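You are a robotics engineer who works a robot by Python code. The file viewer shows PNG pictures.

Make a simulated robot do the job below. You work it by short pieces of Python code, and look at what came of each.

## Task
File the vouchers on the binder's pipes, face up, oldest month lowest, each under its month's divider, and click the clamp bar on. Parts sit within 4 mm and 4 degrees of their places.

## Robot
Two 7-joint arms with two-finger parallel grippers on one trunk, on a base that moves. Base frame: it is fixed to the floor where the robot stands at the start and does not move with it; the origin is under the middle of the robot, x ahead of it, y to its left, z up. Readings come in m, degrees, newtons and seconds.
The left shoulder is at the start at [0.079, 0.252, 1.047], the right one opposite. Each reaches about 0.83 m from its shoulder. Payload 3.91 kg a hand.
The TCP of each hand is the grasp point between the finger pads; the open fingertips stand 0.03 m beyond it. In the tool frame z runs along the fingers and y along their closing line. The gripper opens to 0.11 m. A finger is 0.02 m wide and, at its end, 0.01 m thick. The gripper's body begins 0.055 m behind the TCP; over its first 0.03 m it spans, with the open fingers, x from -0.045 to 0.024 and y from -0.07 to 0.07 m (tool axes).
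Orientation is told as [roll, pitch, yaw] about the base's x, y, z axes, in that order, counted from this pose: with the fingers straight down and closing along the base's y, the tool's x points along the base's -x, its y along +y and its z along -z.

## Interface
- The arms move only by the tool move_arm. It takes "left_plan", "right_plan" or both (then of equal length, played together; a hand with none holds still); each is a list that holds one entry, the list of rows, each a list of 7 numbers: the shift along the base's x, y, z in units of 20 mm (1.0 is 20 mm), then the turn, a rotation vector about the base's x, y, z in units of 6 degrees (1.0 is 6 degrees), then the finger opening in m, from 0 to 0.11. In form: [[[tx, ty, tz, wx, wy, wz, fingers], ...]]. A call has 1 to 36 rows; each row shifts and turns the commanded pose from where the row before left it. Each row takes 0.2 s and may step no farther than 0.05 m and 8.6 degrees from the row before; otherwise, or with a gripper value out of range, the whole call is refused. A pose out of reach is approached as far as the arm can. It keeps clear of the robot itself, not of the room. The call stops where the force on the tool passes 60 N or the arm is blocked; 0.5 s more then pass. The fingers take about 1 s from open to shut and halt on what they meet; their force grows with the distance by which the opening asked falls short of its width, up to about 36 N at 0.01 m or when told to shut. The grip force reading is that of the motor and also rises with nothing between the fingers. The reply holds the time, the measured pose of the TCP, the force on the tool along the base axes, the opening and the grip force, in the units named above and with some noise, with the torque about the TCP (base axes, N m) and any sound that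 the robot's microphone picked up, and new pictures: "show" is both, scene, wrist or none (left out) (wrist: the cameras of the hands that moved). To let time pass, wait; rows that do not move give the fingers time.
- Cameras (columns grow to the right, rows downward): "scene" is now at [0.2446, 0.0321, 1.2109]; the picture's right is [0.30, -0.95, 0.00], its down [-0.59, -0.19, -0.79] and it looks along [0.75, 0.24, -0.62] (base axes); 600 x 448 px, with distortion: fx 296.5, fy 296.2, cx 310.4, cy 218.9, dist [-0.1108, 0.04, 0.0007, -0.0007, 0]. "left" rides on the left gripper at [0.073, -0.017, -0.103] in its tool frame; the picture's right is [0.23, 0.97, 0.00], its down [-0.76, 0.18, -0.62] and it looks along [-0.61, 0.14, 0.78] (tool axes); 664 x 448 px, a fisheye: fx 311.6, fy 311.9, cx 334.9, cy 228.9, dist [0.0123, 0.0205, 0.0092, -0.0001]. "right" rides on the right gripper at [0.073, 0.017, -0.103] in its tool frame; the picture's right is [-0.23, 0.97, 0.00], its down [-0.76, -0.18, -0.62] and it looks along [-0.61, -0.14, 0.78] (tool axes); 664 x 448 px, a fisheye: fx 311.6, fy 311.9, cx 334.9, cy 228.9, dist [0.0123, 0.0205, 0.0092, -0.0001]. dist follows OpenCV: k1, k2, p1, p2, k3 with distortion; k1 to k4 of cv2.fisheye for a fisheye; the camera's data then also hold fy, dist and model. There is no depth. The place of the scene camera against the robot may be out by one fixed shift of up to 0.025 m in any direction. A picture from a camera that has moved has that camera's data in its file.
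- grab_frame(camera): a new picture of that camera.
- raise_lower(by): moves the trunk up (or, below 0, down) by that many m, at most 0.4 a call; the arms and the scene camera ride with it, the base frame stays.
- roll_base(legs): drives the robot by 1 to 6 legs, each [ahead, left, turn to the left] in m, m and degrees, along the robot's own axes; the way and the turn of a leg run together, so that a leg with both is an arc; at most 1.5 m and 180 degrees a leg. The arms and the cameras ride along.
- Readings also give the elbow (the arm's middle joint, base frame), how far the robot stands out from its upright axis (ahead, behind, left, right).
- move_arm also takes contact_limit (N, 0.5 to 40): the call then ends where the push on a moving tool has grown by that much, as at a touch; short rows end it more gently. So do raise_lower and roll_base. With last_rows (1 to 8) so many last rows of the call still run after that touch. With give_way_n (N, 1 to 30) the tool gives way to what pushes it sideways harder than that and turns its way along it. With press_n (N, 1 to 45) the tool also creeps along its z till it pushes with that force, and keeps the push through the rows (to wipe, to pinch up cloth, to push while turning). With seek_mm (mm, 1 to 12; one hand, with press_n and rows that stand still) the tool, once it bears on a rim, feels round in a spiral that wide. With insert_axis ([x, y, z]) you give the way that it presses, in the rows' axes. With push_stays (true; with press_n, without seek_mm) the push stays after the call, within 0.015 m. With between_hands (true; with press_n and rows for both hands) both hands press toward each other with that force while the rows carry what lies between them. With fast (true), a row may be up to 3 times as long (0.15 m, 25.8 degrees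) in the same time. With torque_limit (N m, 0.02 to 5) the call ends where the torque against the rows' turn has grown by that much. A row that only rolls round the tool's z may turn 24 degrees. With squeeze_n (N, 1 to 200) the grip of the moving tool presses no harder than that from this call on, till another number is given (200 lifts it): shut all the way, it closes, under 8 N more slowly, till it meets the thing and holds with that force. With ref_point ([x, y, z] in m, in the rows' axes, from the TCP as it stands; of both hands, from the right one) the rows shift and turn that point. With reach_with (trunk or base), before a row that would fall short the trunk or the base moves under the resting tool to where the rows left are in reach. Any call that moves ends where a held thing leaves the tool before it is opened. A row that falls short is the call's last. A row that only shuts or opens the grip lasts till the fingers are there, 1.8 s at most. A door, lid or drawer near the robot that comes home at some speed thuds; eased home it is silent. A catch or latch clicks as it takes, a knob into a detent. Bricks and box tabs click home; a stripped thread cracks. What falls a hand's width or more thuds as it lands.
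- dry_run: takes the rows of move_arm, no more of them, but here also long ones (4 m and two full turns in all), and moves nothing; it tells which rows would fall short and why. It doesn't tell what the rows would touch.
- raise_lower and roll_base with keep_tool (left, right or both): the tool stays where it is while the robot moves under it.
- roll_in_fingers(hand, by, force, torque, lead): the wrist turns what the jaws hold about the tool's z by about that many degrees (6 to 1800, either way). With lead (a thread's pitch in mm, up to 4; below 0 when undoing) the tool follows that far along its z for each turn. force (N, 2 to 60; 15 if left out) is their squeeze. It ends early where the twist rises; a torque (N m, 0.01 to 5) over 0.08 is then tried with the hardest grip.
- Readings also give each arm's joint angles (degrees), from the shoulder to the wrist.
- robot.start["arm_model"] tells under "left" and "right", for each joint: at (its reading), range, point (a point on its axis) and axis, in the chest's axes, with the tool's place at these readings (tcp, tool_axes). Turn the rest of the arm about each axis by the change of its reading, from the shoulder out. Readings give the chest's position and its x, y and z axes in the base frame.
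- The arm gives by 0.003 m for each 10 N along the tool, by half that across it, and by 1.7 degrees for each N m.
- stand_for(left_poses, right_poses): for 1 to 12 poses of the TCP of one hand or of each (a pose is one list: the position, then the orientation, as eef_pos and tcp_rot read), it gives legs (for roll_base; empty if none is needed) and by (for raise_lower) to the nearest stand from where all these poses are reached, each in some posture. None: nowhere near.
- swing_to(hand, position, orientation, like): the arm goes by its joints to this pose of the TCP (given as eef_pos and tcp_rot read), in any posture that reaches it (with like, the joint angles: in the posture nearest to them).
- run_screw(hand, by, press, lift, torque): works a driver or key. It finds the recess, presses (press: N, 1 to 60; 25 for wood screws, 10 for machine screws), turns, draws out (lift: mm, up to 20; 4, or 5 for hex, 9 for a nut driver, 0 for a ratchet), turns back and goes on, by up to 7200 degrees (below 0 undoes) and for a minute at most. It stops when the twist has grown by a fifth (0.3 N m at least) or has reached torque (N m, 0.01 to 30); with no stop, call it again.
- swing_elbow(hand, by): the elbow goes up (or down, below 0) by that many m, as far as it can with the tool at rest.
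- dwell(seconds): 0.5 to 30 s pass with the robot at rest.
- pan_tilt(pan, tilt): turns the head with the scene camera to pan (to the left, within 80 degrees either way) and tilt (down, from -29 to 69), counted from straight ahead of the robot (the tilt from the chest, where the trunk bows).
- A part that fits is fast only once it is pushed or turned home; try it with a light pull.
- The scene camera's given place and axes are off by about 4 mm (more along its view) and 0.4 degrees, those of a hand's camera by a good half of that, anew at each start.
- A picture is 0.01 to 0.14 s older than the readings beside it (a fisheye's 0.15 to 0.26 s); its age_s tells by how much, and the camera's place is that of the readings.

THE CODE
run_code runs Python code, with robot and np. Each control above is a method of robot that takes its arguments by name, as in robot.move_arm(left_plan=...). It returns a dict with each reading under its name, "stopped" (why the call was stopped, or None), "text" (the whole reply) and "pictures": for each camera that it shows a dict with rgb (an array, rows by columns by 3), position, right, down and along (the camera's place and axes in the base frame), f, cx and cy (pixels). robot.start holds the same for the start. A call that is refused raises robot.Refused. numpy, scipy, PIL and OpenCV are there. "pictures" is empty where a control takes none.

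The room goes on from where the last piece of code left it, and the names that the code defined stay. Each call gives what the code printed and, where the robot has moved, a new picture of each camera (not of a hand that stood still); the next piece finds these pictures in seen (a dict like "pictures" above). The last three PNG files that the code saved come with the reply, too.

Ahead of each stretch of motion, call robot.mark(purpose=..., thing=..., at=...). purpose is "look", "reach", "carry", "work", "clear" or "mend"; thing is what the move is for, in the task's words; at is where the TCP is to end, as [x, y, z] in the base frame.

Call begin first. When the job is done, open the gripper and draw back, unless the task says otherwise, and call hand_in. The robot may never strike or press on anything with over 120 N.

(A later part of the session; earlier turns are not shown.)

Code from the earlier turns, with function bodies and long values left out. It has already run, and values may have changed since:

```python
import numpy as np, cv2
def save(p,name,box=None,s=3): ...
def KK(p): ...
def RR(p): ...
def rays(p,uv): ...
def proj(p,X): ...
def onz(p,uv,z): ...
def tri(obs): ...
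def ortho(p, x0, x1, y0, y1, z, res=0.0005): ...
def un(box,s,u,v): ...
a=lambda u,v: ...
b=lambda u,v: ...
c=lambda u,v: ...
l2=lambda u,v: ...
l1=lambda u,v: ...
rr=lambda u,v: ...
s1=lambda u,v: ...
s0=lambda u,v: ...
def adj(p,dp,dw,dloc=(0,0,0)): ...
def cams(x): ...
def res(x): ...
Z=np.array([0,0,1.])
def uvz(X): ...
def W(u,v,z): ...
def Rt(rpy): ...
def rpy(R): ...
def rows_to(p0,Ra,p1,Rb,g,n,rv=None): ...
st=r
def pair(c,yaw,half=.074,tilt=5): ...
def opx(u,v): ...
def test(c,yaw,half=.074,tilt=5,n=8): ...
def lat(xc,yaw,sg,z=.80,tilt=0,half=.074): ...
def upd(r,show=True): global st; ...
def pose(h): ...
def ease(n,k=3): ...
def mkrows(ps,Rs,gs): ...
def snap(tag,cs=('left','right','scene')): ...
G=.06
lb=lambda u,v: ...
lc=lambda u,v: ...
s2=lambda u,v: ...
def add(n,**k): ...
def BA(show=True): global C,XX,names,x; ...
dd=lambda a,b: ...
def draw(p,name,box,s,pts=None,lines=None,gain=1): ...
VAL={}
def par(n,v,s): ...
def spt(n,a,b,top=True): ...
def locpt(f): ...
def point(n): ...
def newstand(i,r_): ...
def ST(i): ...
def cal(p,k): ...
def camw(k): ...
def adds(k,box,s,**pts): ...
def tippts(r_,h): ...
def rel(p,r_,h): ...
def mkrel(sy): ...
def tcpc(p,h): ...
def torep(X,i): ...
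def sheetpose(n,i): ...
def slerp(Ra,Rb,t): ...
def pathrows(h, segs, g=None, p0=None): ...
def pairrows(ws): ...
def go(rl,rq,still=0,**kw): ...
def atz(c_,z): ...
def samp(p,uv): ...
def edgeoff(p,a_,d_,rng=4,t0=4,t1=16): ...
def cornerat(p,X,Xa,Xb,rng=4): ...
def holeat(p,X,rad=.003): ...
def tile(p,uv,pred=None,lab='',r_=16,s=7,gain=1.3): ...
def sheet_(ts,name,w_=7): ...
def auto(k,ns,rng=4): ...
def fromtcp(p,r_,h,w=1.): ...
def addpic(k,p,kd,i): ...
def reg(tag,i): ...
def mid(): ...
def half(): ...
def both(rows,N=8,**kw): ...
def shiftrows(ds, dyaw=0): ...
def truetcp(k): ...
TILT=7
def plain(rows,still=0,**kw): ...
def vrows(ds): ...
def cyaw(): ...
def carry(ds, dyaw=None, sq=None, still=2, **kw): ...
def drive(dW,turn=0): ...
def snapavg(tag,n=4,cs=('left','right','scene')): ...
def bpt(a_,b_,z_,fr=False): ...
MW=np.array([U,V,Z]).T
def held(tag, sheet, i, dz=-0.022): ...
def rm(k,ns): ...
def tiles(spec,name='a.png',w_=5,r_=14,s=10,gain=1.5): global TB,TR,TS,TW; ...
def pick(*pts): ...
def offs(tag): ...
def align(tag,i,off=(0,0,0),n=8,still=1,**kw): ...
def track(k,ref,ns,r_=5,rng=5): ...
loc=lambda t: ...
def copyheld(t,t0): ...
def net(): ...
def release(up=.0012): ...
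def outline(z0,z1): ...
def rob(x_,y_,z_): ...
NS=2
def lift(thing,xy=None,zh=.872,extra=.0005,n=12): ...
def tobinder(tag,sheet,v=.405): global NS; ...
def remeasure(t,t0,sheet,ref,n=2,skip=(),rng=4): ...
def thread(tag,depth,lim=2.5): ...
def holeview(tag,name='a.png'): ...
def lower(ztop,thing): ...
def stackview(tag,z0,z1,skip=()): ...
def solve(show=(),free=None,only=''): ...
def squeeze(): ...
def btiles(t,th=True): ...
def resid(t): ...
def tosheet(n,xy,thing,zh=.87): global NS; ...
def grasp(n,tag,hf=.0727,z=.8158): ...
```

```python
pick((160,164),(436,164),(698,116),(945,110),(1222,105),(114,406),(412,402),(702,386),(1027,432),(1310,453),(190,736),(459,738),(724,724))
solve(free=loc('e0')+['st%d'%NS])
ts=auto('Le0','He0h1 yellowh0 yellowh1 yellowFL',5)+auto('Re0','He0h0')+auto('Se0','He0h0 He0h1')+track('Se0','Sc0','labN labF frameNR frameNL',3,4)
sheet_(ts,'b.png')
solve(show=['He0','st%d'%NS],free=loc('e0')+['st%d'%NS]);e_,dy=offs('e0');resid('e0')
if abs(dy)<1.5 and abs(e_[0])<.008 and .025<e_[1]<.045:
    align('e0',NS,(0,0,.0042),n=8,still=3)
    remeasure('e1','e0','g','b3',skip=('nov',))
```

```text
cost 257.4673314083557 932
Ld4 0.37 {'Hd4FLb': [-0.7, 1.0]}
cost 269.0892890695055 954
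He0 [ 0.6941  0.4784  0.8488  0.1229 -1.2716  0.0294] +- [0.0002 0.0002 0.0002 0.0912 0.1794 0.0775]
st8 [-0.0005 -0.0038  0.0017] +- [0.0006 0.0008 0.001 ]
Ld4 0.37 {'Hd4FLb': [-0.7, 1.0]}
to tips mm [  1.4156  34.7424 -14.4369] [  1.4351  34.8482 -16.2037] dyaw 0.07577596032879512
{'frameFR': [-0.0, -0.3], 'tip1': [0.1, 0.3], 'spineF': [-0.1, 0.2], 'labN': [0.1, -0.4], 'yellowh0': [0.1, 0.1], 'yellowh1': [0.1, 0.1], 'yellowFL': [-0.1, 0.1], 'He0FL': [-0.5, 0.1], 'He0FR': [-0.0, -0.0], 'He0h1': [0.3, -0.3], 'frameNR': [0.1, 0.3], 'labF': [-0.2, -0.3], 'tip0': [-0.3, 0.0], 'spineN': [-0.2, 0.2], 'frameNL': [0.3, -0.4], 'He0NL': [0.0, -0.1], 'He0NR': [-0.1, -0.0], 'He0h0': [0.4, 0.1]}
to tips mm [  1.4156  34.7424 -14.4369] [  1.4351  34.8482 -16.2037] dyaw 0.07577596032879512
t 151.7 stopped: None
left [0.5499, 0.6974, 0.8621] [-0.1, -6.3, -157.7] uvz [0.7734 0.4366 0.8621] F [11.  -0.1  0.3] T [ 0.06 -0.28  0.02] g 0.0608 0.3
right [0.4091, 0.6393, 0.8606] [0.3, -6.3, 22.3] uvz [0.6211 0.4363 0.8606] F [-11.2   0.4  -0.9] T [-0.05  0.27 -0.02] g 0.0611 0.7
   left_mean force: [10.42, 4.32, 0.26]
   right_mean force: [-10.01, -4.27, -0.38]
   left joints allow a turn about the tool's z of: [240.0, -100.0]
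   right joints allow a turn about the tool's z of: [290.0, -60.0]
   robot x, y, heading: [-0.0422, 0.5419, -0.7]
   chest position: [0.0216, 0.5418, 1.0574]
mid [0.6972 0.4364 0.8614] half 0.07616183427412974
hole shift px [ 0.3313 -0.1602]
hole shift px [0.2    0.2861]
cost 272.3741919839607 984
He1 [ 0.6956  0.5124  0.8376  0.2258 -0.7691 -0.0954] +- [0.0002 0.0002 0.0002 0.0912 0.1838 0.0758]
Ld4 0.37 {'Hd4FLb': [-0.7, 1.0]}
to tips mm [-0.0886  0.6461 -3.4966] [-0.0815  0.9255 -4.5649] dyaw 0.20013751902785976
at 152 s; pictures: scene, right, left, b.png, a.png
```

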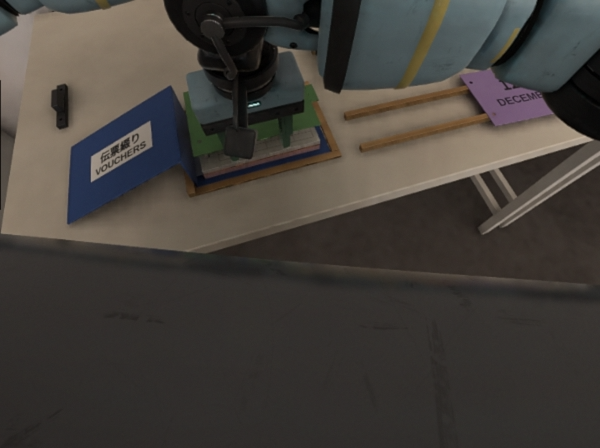

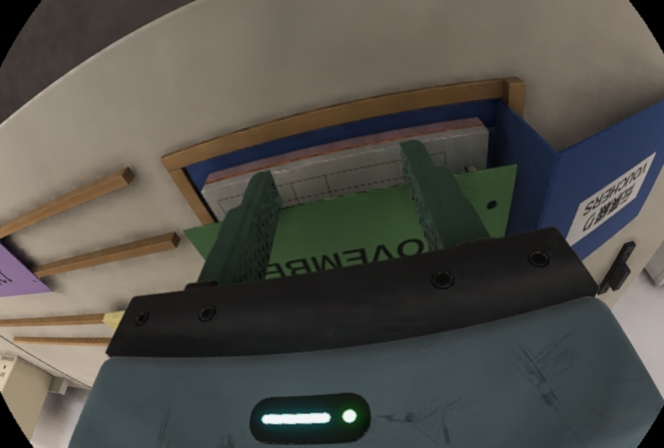

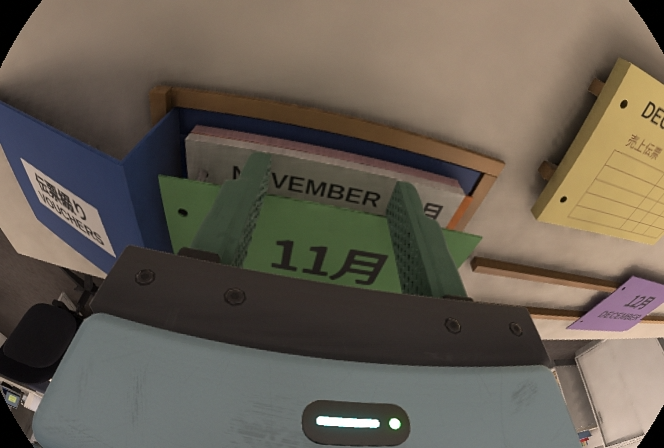

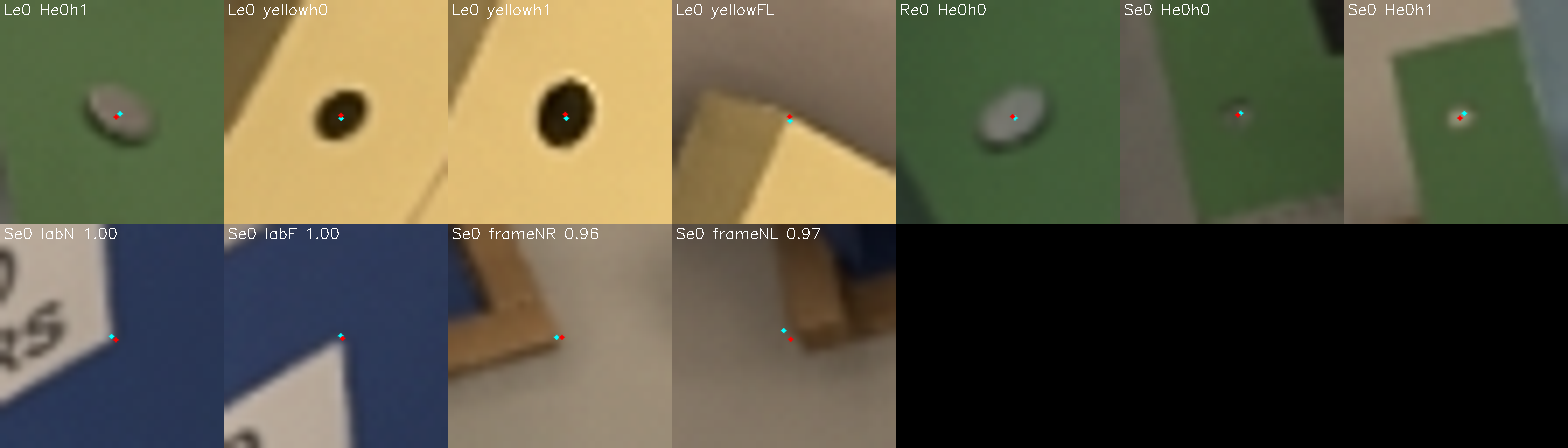

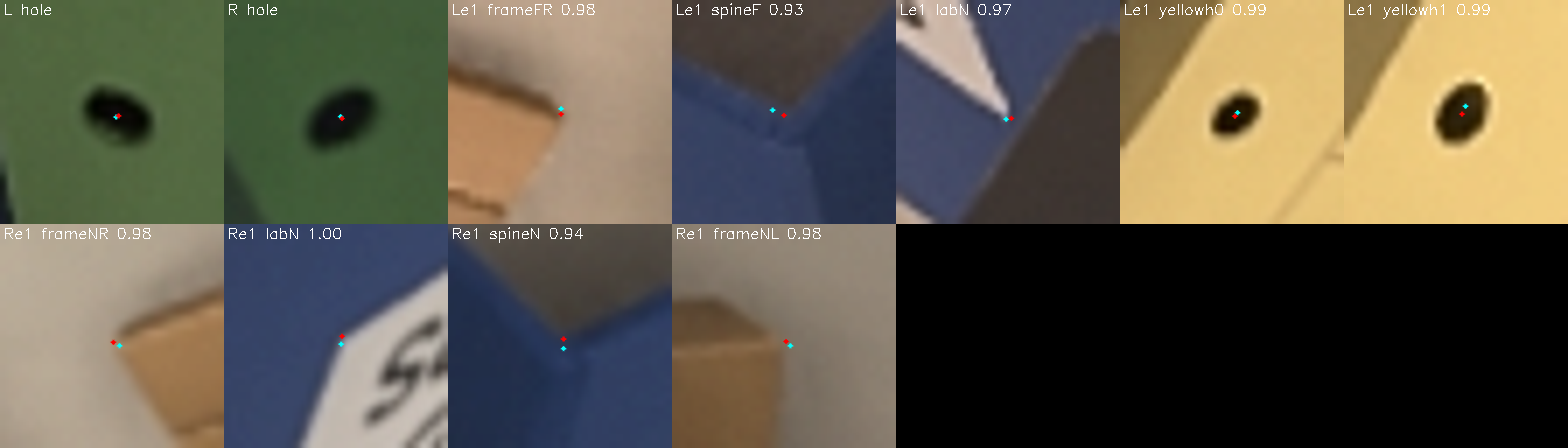

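```python
def thread(tag,depth,bias=-.0004):
    e_,dy=offs(tag);d_=e_+[.0786*np.radians(dy),bias,0];h=-d_[2]-.002;d_[2]=-h
    ds=[MW@d_*.6,MW@d_*.4];left=depth+.002;k=0
    while left>1e-6:
        s_=min(left,(.001,.001,.001,.0015,.002,.0025,.003)[min(k,6)]);ds.append(W(0,0,-s_));left-=s_;k+=1
    carry(ds,np.r_[dy*.6,dy*.4,np.zeros(len(ds)-2)],still=2);net()
thread('e1',.003);holeview('e2')
```

```text
to tips mm [-0.0886  0.6461 -3.4966] [-0.0815  0.9255 -4.5649] dyaw 0.20013751902785976
t 153.7 stopped: None
left [0.551, 0.6977, 0.8573] [-0.1, -6.3, -157.6] uvz [0.7745 0.4364 0.8573] F [11.2 -0.4  0.6] T [ 0.04 -0.23  0.07] g 0.0608 0.2
right [0.4096, 0.6403, 0.8529] [0.2, -6.5, 22.4] uvz [0.6219 0.437  0.8529] F [-10.6   0.2  -0.6] T [-0.04  0.25 -0.01] g 0.0611 0.1
   left_mean force: [9.69, 3.35, -0.15]
   right_mean force: [-9.83, -3.38, 0.05]
   left joints allow a turn about the tool's z of: [240.0, -100.0]
   right joints allow a turn about the tool's z of: [290.0, -60.0]
   robot x, y, heading: [-0.0422, 0.5419, -0.7]
   chest position: [0.0216, 0.5418, 1.0574]
mid [0.6982 0.4367 0.8551] half 0.07633491992528715
net force [-0.14  0.03 -0.1 ]
at 154 s; pictures: scene, right, left, a.png
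```

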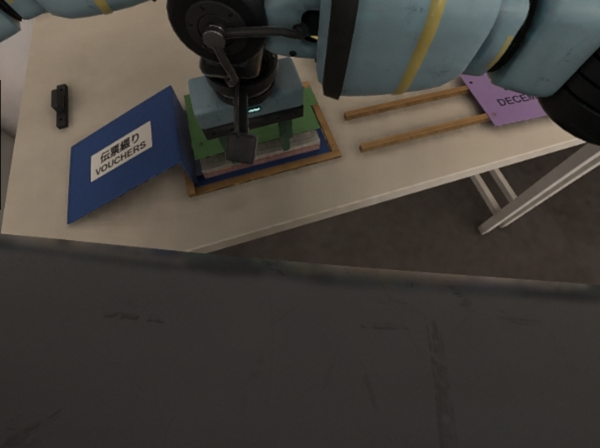

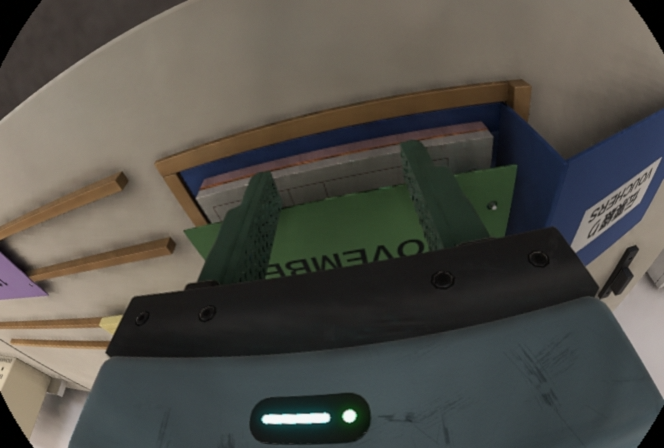

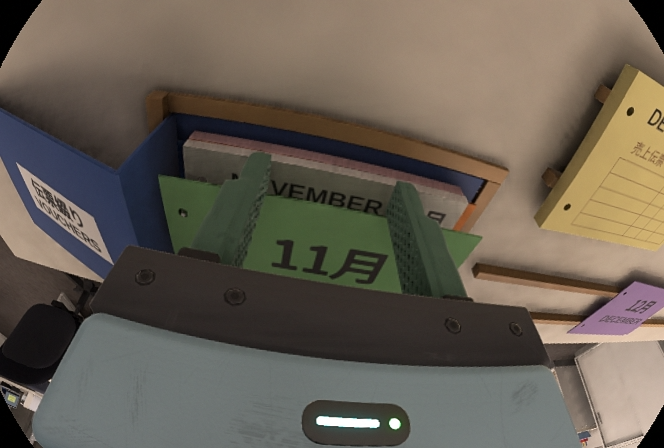

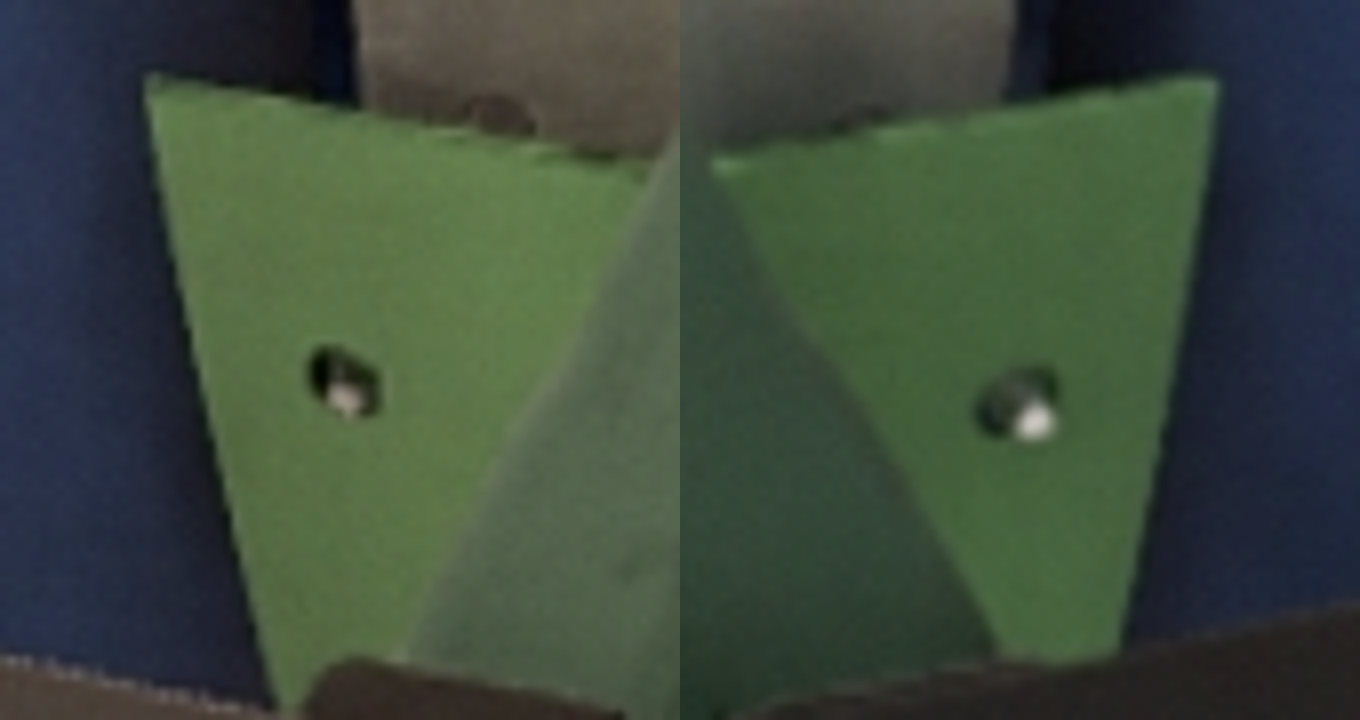

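```python
def lower(ztop,thing):
    zl=min(pose('left')[0][2],pose('right')[0][2]);dz=ztop+.030-(.7*zl+.3*mid()[2]);n=max(4,int(abs(dz)/.004)+2)
    r=carry(np.diff(ease(n,3))[:,None]*Z*dz,still=0);f=net()
    if r['stopped'] is None and np.abs(f).max()<4:
        robot.mark(purpose="clear",thing=thing,at=list(W(.697-.085,.437,.87)));release(0)
lower(.8015,"November divider");stackview('e3',.8015,.8024,skip=('nov',))
```

```text
t 155.4 stopped: None
left [0.5507, 0.6997, 0.835] [-0.1, -6.2, -157.5] uvz [0.775  0.4384 0.835 ] F [11.4  0.2  0.2] T [-0.05 -0.29  0.02] g 0.0608 0.0
right [0.4087, 0.6408, 0.832] [0.2, -6.2, 22.4] uvz [0.6213 0.4378 0.832 ] F [-11.9  -0.1  -0.2] T [-0.04  0.3   0.04] g 0.0611 0.2
   left joints allow a turn about the tool's z of: [240.0, -100.0]
   right joints allow a turn about the tool's z of: [290.0, -60.0]
   robot x, y, heading: [-0.0422, 0.5419, -0.7]
   chest position: [0.0216, 0.5418, 1.0574]
mid [0.6982 0.4381 0.8335] half 0.07688011771583077
net force [-0.5  0.1  0. ]
t 157.4 stopped: None
left [0.5548, 0.7004, 0.8344] [-0.2, -7.1, -157.6] uvz [0.7791 0.4375 0.8344] F [-0.  -0.5  0.7] T [-0.01 -0.02  0.  ] g 0.0608 0.0
right [0.404, 0.6366, 0.8316] [0.0, -6.9, 22.2] uvz [0.6153 0.4357 0.8316] F [-0.4  0.5 -0.1] T [-0.03 -0.02 -0.01] g 0.0611 0.1
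   left joints allow a turn about the tool's z of: [240.0, -100.0]
   right joints allow a turn about the tool's z of: [290.0, -60.0]
   robot x, y, heading: [-0.0422, 0.5419, -0.7]
   chest position: [0.0216, 0.5418, 1.0574]
mid [0.6972 0.4366 0.833 ] half 0.08188241569470207
cost 275.44954959477025 994
Ld4 0.37 {'Hd4FLb': [-0.7, 1.0]}
at 157 s; pictures: scene, right, left, a.png
```

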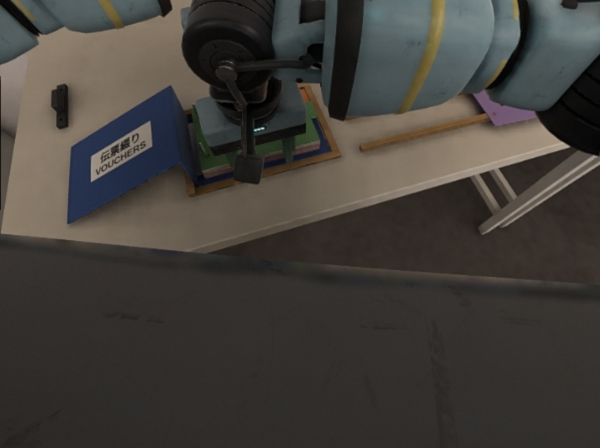

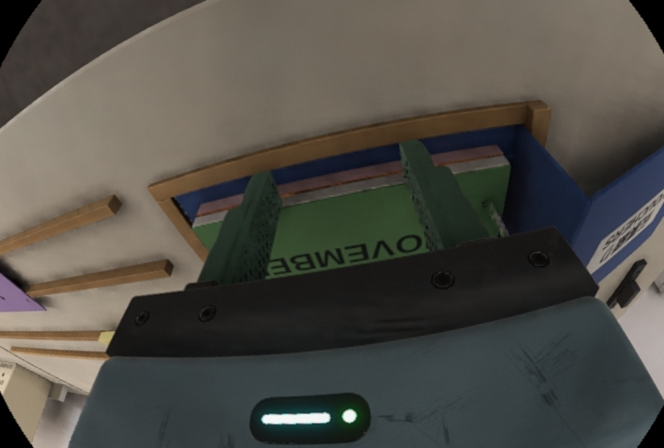

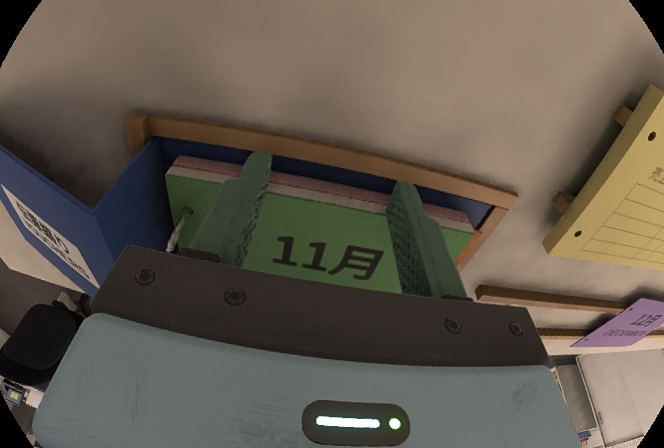

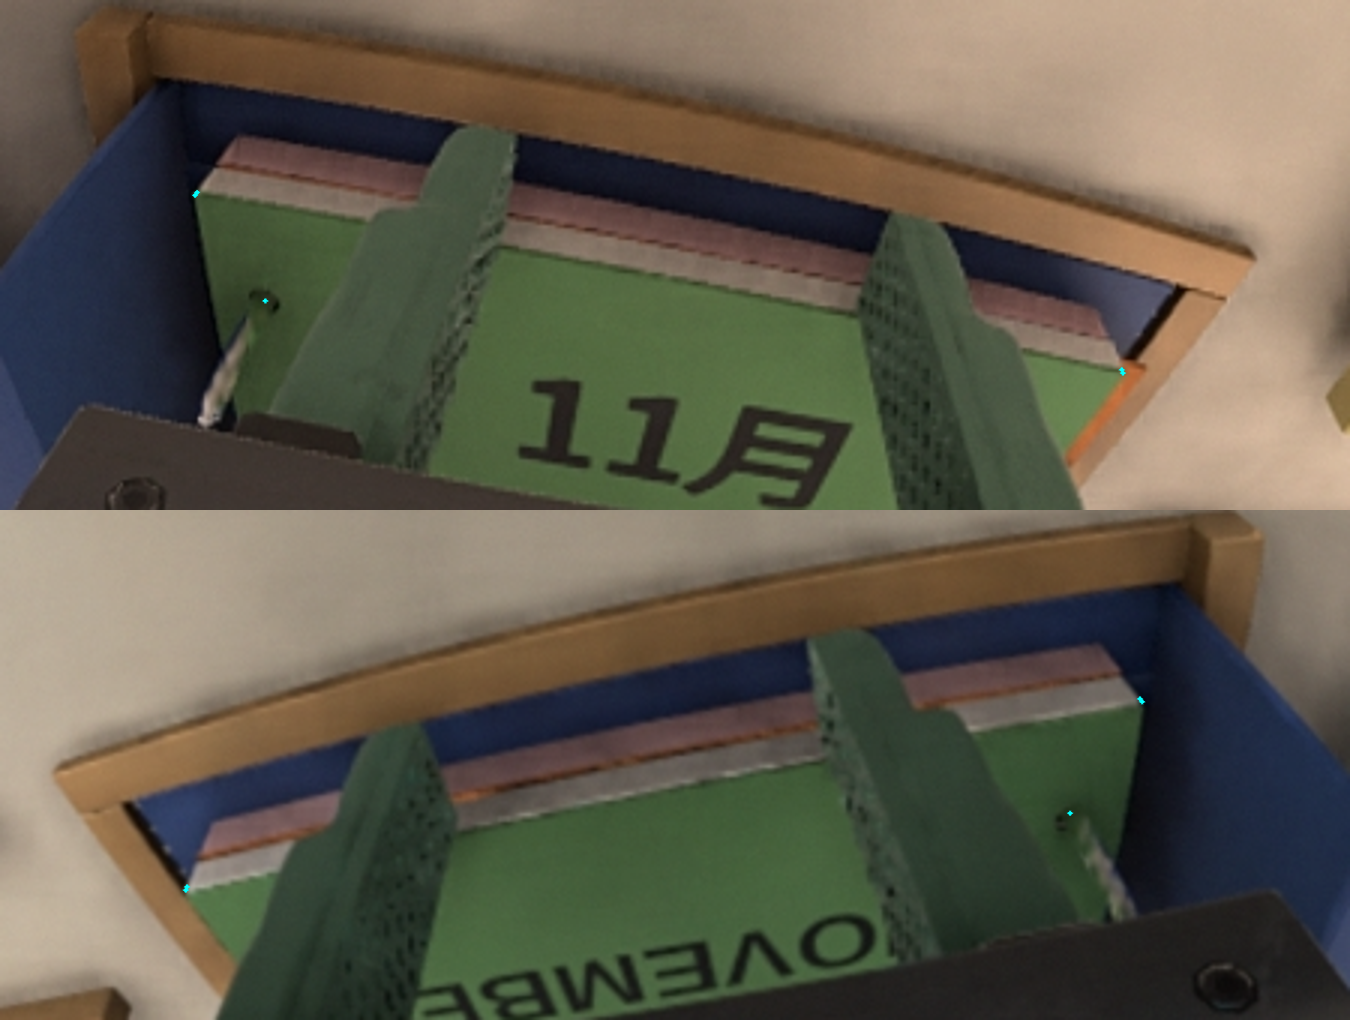

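```python
rm('Ld4','Hd4FLb')
tosheet('yellow',(.58,.10),"December vouchers")
o=snapavg('y0',2);reg('y0',NS)
tiles([('Ly0','yellowFL yellowFR yellowh1 frameFR'),('Ry0','yellowNL yellowNR yellowh0 frameFR')],w_=4,r_=20,s=7,gain=1.1)
```

```text
t 159.6 stopped: None
left [0.6193, 0.6747, 0.8695] [0.1, -6.7, -153.7] uvz [0.829  0.3892 0.8695] F [ 0.3 -0.  -0.2] T [-0.02 -0.03  0.02] g 0.0608 0.0
right [0.4603, 0.5961, 0.8707] [0.1, -7.1, 26.8] uvz [0.6521 0.3769 0.8707] F [-0.2 -0.9  0.3] T [-0.01  0.    0.02] g 0.0611 0.1
   left joints allow a turn about the tool's z of: [230.0, -110.0]
   right joints allow a turn about the tool's z of: [300.0, -40.0]
   robot x, y, heading: [-0.0422, 0.5419, -0.7]
   chest position: [0.0216, 0.5418, 1.0574]
leg [0.15507557886418666, -0.1410654839521548, 0]
t 161.8 stopped: None
left [0.772, 0.5331, 0.8676] [0.1, -6.7, -153.7] uvz [0.9165 0.2003 0.8676] F [ 0.5 -0.3  0.9] T [-0.02 -0.01  0.01] g 0.0608 0.1
right [0.6134, 0.4566, 0.8698] [0.2, -7.0, 26.8] uvz [0.7408 0.1897 0.8698] F [ 0.6  0.2 -0.2] T [ 0.01 -0.01 -0.02] g 0.0611 0.0
   robot x, y, heading: [0.1125, 0.3998, -0.5]
   chest position: [0.1754, 0.4011, 1.0584]
mid [0.8287 0.195  0.8687]
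at 162 s; pictures: scene, right, left, a.png
```

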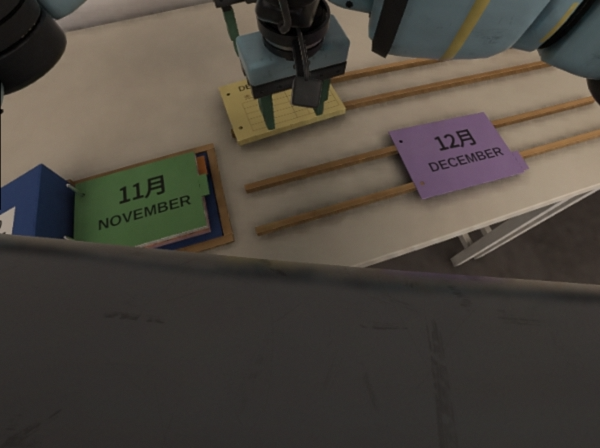

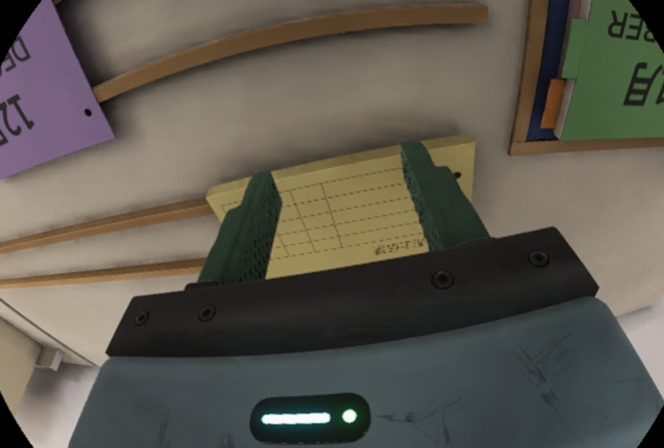

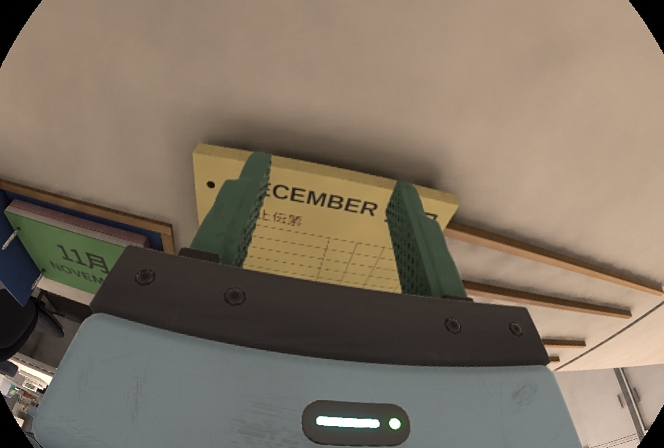

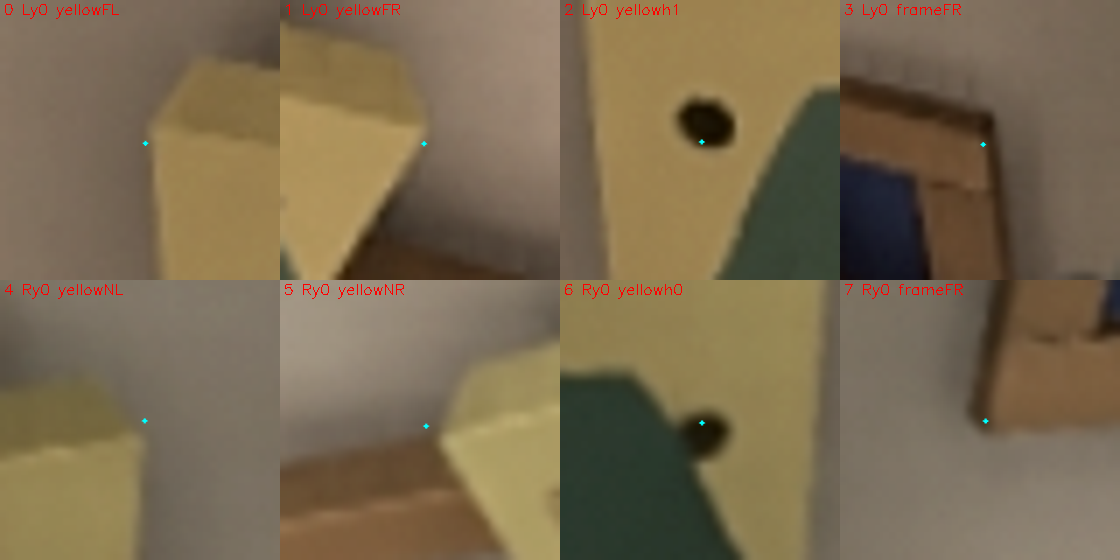

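```python
pick((149,123),(428,128),(707,124),(144,435),(438,437),(983,130),(991,434))
solve(show=['st%d'%NS],free=loc('y0')+['st%d'%NS])
def grasp(n,tag,hf=.0727,z=.8158,z0=(.87,.87)):
    cs,yw=sheetpose(n,NS);sl=[];sr=[]
    for c_,hf_,k in [(atz(cs,.835),.085,3),(atz(cs,z),.083,2),(atz(cs,z),.0775,2),(atz(cs,z),hf,3)]:
        (pf,Rf),(pn,Rn)=pair(c_,yw,hf_,TILT);sl.append((pf,Rf,k));sr.append((pn,Rn,k))
    p0={h:(atz(torep(truetcp(h[0].upper()+tag)[0],NS),z_),pose(h)[1]) for h,z_ in zip(('left','right'),z0)}
    go(pathrows('left',sl,p0=p0['left']),pathrows('right',sr,p0=p0['right']),still=2);print(uvz(mid()),half(),'squeeze',squeeze());net()
grasp('yellow','y0',.0724,z0=(.8695,.8702))
if 6<squeeze()<20: lift("December vouchers",(.53,.10),zh=.874,extra=float(np.clip((15.5-squeeze())/4500,-.0008,.0018)))
```

```text
cost 270.88493672563243 1006
st9 [-0.0013 -0.0012  0.0007] +- [0.0008 0.0011 0.0015]
t 164.6 stopped: None
left [0.7618, 0.5265, 0.815] [-0.2, -6.7, -153.5] uvz [0.9046 0.1981 0.815 ] F [10.   1.9 -0.5] T [-0.05 -0.18 -0.01] g 0.0608 0.1
right [0.6251, 0.4568, 0.8158] [0.0, -6.3, 26.5] uvz [0.7517 0.1854 0.8158] F [-9.6 -3.1  1.9] T [-0.04  0.18  0.01] g 0.0609 0.0
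   left_mean force: [8.08, 5.51, -0.68]
   right_mean force: [-8.25, -5.72, 1.42]
   left joints allow a turn about the tool's z of: [230.0, -100.0]
   right joints allow a turn about the tool's z of: [310.0, -40.0]
   robot x, y, heading: [0.1128, 0.3996, -0.5]
   chest position: [0.1754, 0.4011, 1.0585]
[0.8281 0.1917 0.8154] 0.07672291052873322 squeeze 9.909361735248138
net force [-0.24 -0.13  0.74]
t 167.5 stopped: None
left [0.7159, 0.5251, 0.8751] [0.0, -6.0, -157.2] uvz [0.8616 0.2142 0.8751] F [15.3  1.3 -0.6] T [ 0.06 -0.32 -0.11] g 0.0608 0.2
right [0.5731, 0.4648, 0.8744] [-0.1, -6.0, 22.8] uvz [0.7066 0.2126 0.8744] F [-13.9  -1.7  -0.9] T [-0.04  0.38 -0.02] g 0.061 0.2
   left_mean force: [13.17, 6.92, -0.53]
   right_mean force: [-14.3, -6.76, -1.69]
   left joints allow a turn about the tool's z of: [240.0, -90.0]
   right joints allow a turn about the tool's z of: [290.0, -60.0]
   robot x, y, heading: [0.1128, 0.3996, -0.5]
   chest position: [0.1756, 0.4011, 1.0584]
mid [0.7841 0.2134 0.8747] half 0.07750551593273859
net force [-0.98  0.58 -2.22]
at 168 s; pictures: scene, right, left
```

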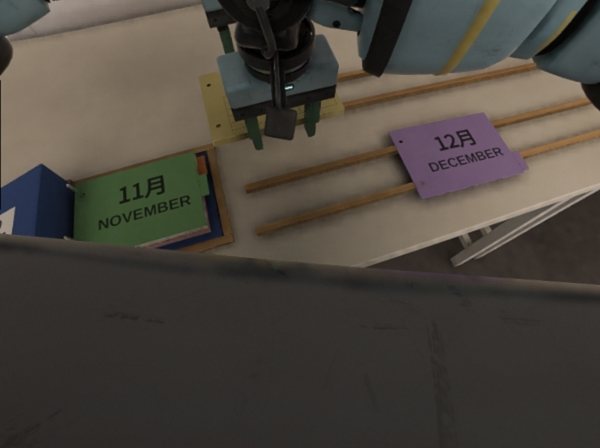

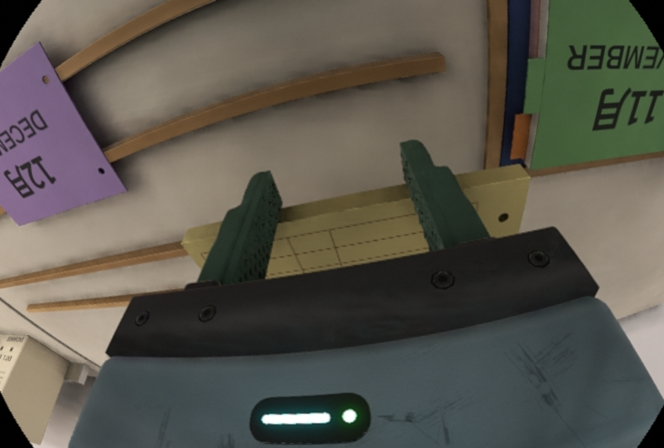

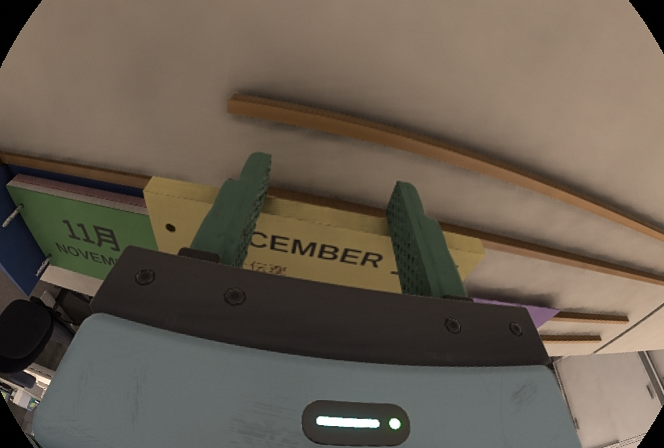

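```python
HDZ=-.023
tobinder('f0','yellow',v=.40);btiles('f0')
```

```text
leg [-0.15262387859359464, 0.1382882184432024, 0]
t 175.3 stopped: None
left [0.5663, 0.662, 0.8747] [-0.1, -6.0, -157.6] uvz [0.7751 0.3976 0.8747] F [14.5 -0.2 -0.7] T [ 0.02 -0.33 -0.14] g 0.0608 0.6
right [0.4238, 0.6043, 0.8727] [-0.1, -5.9, 22.3] uvz [0.6214 0.3983 0.8727] F [-14.6  -0.4  -1.5] T [-0.06  0.39  0.03] g 0.061 0.3
   robot x, y, heading: [-0.0365, 0.5403, -0.5]
   chest position: [0.0259, 0.5423, 1.0578]
mid [0.6983 0.3979 0.8737]
at 175 s; pictures: scene, right, left, a.png
```

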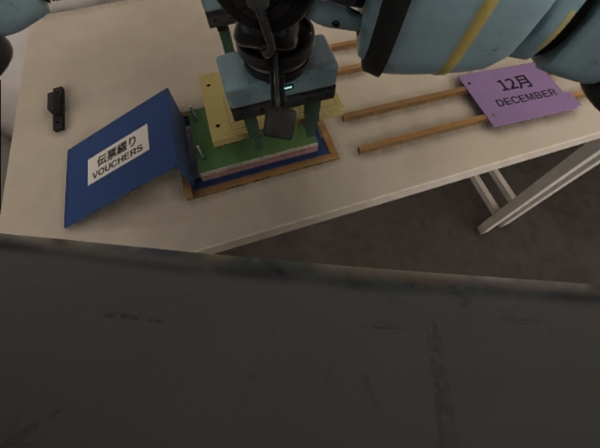

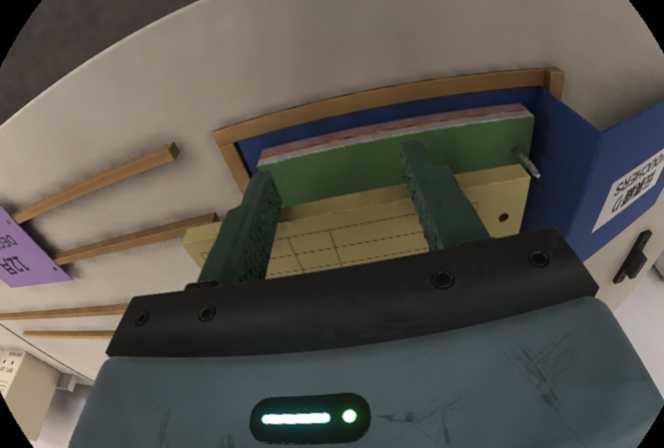

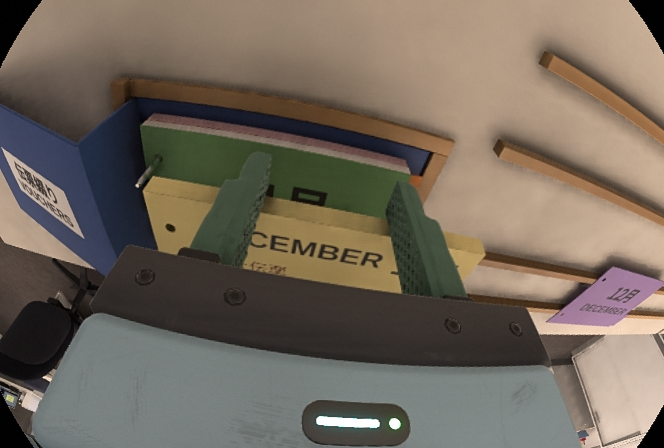

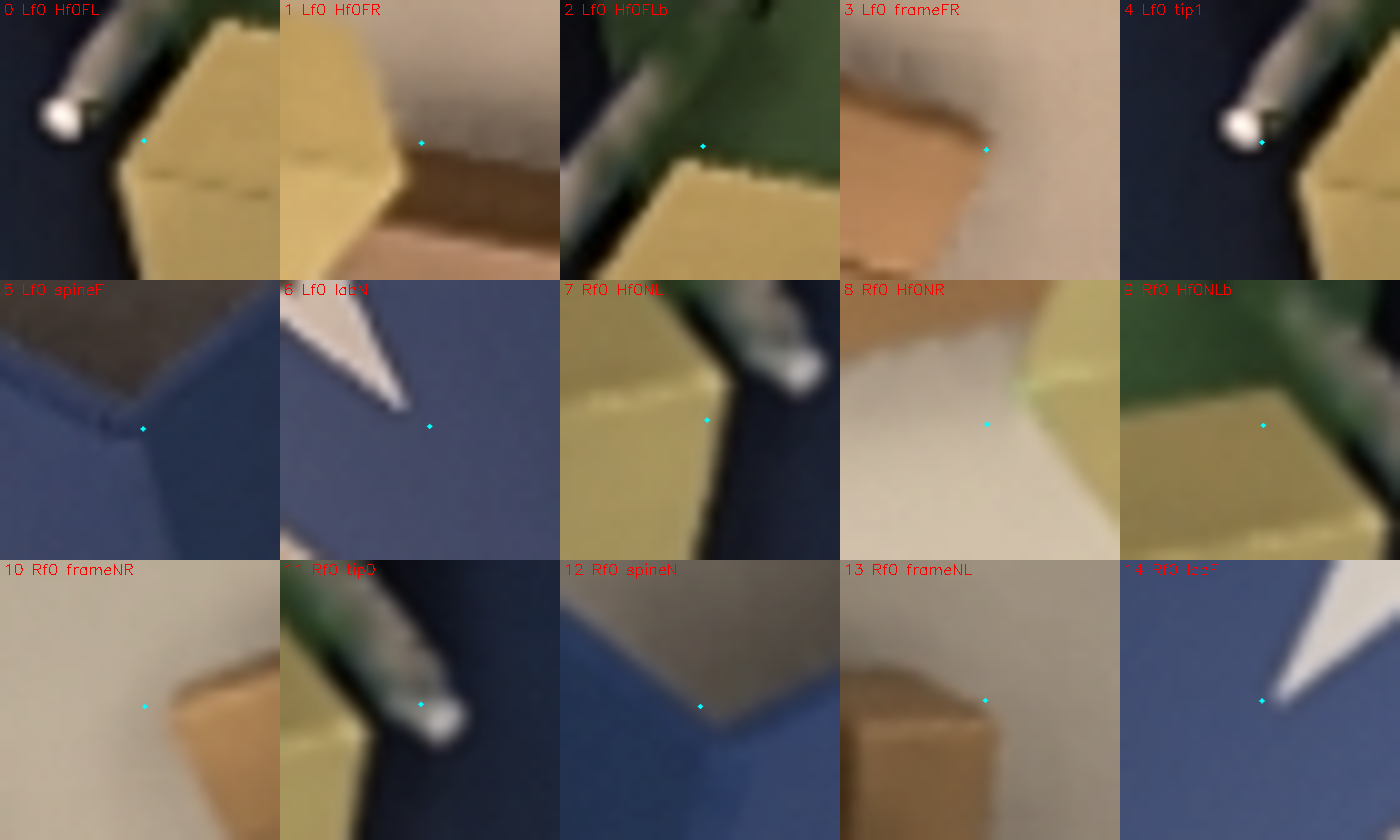

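```python
pick((114,169),(409,172),(679,159),(992,141),(1246,124),(133,402),(412,416),(734,378),(1020,388),(1281,388),(166,708),(441,718),(721,723),(999,718),(1273,711))
solve(free=loc('f0')+['st%d'%NS])
ts=auto('Lf0','Hf0h1 pFL',5)+auto('Rf0','Hf0h0')+auto('Sf0','Hf0h0 Hf0h1')+track('Sf0','Sd0','labN labF frameNR frameNL',3,4)
sheet_(ts,'b.png')
solve(show=['Hf0','st%d'%NS,'yellow','bin','ztip']);e_,dy=offs('f0');resid('f0')
if abs(dy)<1.5 and abs(e_[0])<.008 and .025<e_[1]<.05:
    align('f0',NS,(0,0,.0042),n=8,still=3)
    remeasure('f1','f0','yellow','b3',skip=('nov','yellow'))
```

```text
cost 279.8013495913251 1036
cost 319.1277764154762 1054
yellow [0.8269 0.1906 4.1929 0.0117] +- [0.0011 0.0008 0.1179 0.0002]
bin [0.6956 0.5134 0.0774] +- [0.0012 0.0012 0.1267]
ztip [0.8336] +- [0.001]
st10 [-0.0005 -0.0019  0.0014] +- [0.0012 0.0017 0.0017]
Hf0 [ 0.6967  0.4774  0.8501 -0.0561 -1.439   0.1296] +- [0.0011 0.0012 0.001  0.0876 0.1695 0.1327]
L2 0.28 {'oNR': [-0.9, 0.1]}
Lb0 0.31 {'frameFR': [-0.2, 0.9]}
Sf0 0.39 {'frameNL': [-0.6, -1.0]}
to tips mm [ -1.0815  36.0905 -15.5462] [ -1.0563  36.017  -17.5457] dyaw -0.05261887840840169
{'frameFR': [-0.2, -0.2], 'pFL': [-0.0, 0.3], 'tip1': [0.4, 0.1], 'spineF': [-0.4, 0.3], 'labN': [0.3, -0.2], 'Hf0FL': [0.1, -0.4], 'Hf0FR': [0.1, -0.1], 'Hf0FLb': [-0.2, 0.2], 'Hf0h1': [-0.0, 0.0], 'frameNR': [0.2, 0.2], 'labF': [-0.1, -0.1], 'tip0': [0.0, -0.1], 'spineN': [-0.2, 0.0], 'frameNL': [0.2, 0.1], 'Hf0NL': [-0.4, -0.1], 'Hf0NR': [-0.3, -0.1], 'Hf0NLb': [0.1, -0.1], 'Hf0h0': [0.4, 0.1]}
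to tips mm [ -1.0815  36.0905 -15.5462] [ -1.0563  36.017  -17.5457] dyaw -0.05261887840840169
t 177.5 stopped: None
left [0.551, 0.6948, 0.8624] [-0.1, -6.0, -157.6] uvz [0.7734 0.4338 0.8624] F [15.   1.2 -0.6] T [ 0.1  -0.37 -0.13] g 0.0608 0.3
right [0.4095, 0.6375, 0.8611] [-0.1, -5.9, 22.3] uvz [0.6208 0.4344 0.8611] F [-16.2  -0.4  -1.3] T [-0.07  0.39  0.05] g 0.061 0.1
   left_mean force: [14.33, 6.61, -0.53]
   right_mean force: [-13.91, -6.87, -1.56]
   left joints allow a turn about the tool's z of: [240.0, -90.0]
   right joints allow a turn about the tool's z of: [290.0, -60.0]
   robot x, y, heading: [-0.0366, 0.5404, -0.5]
   chest position: [0.0256, 0.5426, 1.0579]
mid [0.6971 0.4341 0.8618] half 0.07633352802013021
hole shift px [ 0.1133 -0.0909]
hole shift px [0.1361 0.1657]
cost 282.94973646894084 1084
Hf1 [ 0.6953  0.5127  0.8382 -0.09   -1.5136  0.1163] +- [0.0002 0.0002 0.0002 0.0854 0.1782 0.075 ]
L2 0.28 {'oNR': [-0.9, 0.1]}
Lb0 0.31 {'frameFR': [-0.2, 0.9]}
Sf0 0.39 {'frameNL': [-0.6, -1.0]}
to tips mm [ 0.2978  0.7871 -3.5923] [ 0.3256  0.7314 -5.6954] dyaw -0.03987605287057831
at 178 s; pictures: scene, right, left, b.png, a.png
```

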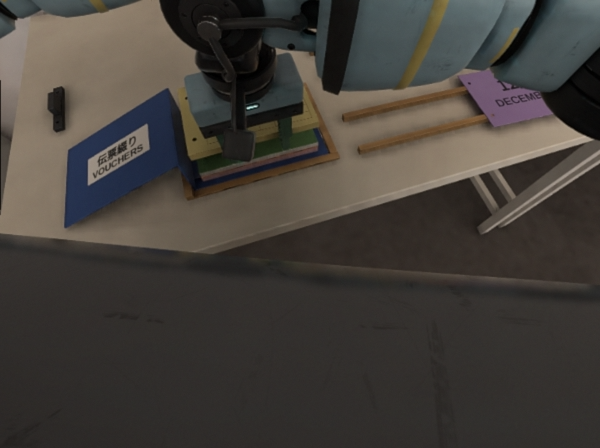

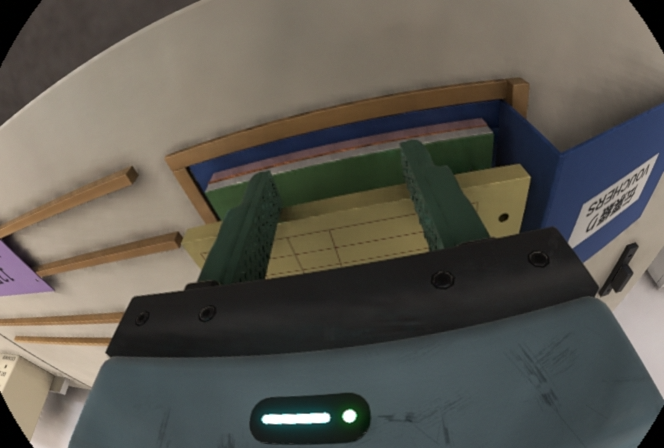

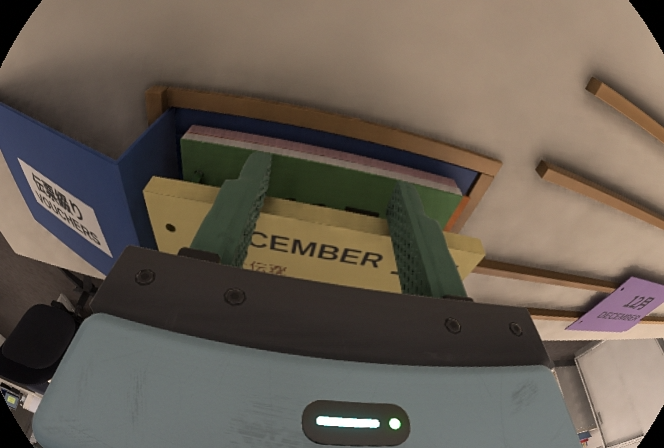

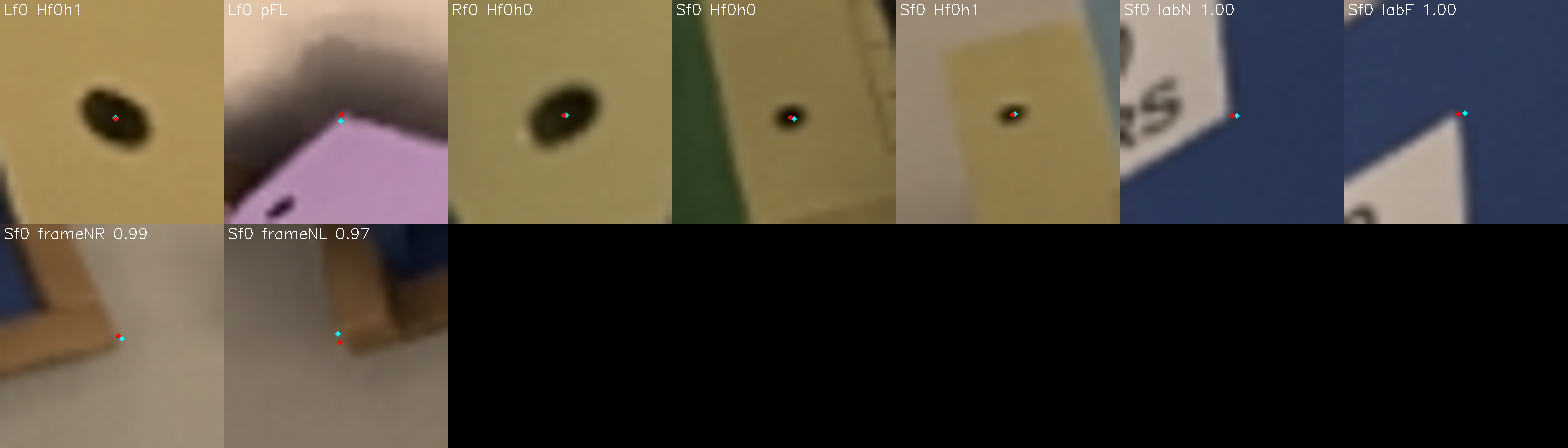

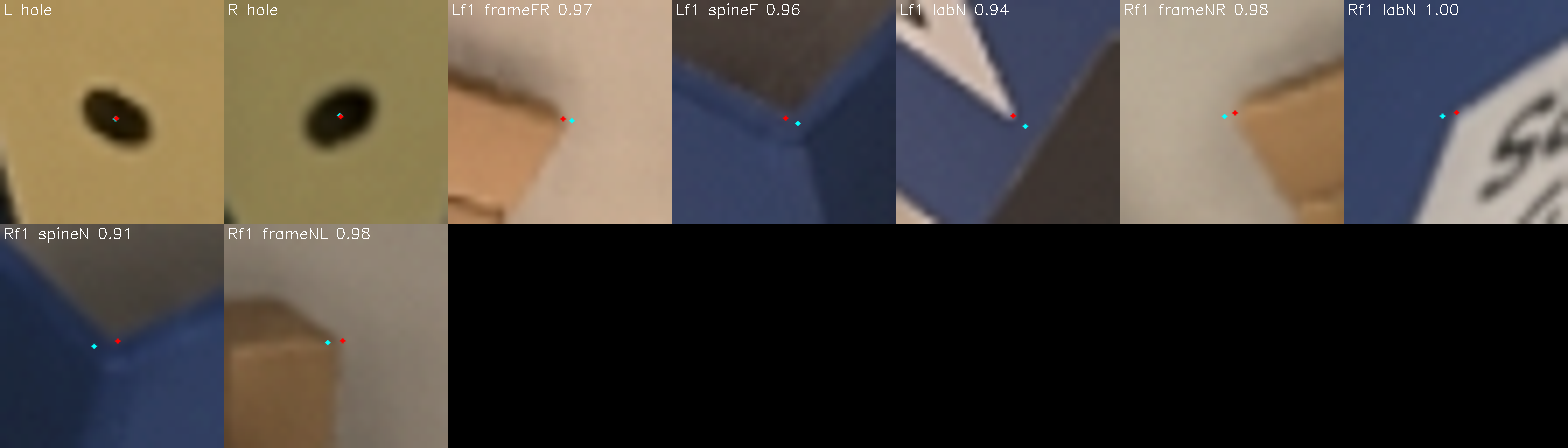

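```python
def carry(ds,dyaw=None,sq=None,still=2,dzl=None,**kw):
    n=len(ds);dyaw=np.zeros(n) if dyaw is None else dyaw;sq=np.r_[[] if sq is None else sq,np.zeros(n)][:n];dzl=np.r_[[] if dzl is None else dzl,np.zeros(n)][:n]
    a_=np.radians(cyaw());rl=[];rq=[];hf=.0725
    for d_,w_,s_,z_ in zip(ds,dyaw,sq,dzl):
        u0=np.array([np.cos(a_),np.sin(a_),0]);a_+=np.radians(w_);u1=np.array([np.cos(a_),np.sin(a_),0])
        e_=(hf-s_)*u1-hf*u0+Z*z_/2;hf-=s_
        rl.append([float(v) for v in (d_+e_)/.02]+[0,0,float(w_/6),G]);rq.append([float(v) for v in (d_-e_)/.02]+[0,0,float(w_/6),G])
    r=go(rl,rq,still,**kw);print('mid',uvz(mid()),'half',half());return r
def thread(tag,depth,bias=-.0003):
    e_,dy=offs(tag);d_=e_+[.0786*np.radians(dy),bias,0];h=-d_[2]-.002;d_[2]=-h;lv=np.radians(VAL['H'+tag][4])*.127*.85
    ds=[MW@d_*.6,MW@d_*.4];left=depth+.002;k=0
    while left>1e-6:
        s_=min(left,(.001,.001,.001,.0015,.002,.0025,.003)[min(k,6)]);ds.append(W(0,0,-s_));left-=s_;k+=1
    carry(ds,np.r_[dy*.6,dy*.4,np.zeros(len(ds)-2)],still=2,dzl=[lv*.6,lv*.4]);net()
thread('f1',.005);holeview('f2')
```

```text
to tips mm [ 0.2978  0.7871 -3.5923] [ 0.3256  0.7314 -5.6954] dyaw -0.03987605287057831
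t 179.6 stopped: None
left [0.5496, 0.6953, 0.8508] [0.0, -6.2, -158.0] uvz [0.7723 0.4347 0.8508] F [14.4  0.6 -1.5] T [ 0.07 -0.34 -0.05] g 0.0608 0.4
right [0.409, 0.6379, 0.8533] [-0.1, -6.0, 22.1] uvz [0.6205 0.435  0.8533] F [-14.4  -0.5  -0.8] T [-0.05  0.36 -0.08] g 0.061 0.4
   left_mean force: [13.12, 6.1, -1.21]
   right_mean force: [-13.57, -6.11, -0.3]
   left joints allow a turn about the tool's z of: [240.0, -90.0]
   right joints allow a turn about the tool's z of: [290.0, -60.0]
   robot x, y, heading: [-0.0366, 0.5404, -0.5]
   chest position: [0.0256, 0.5426, 1.0579]
mid [0.6964 0.4349 0.852 ] half 0.07594302140420804
net force [-0.42  0.16 -1.51]
at 180 s; pictures: scene, right, left, a.png
```

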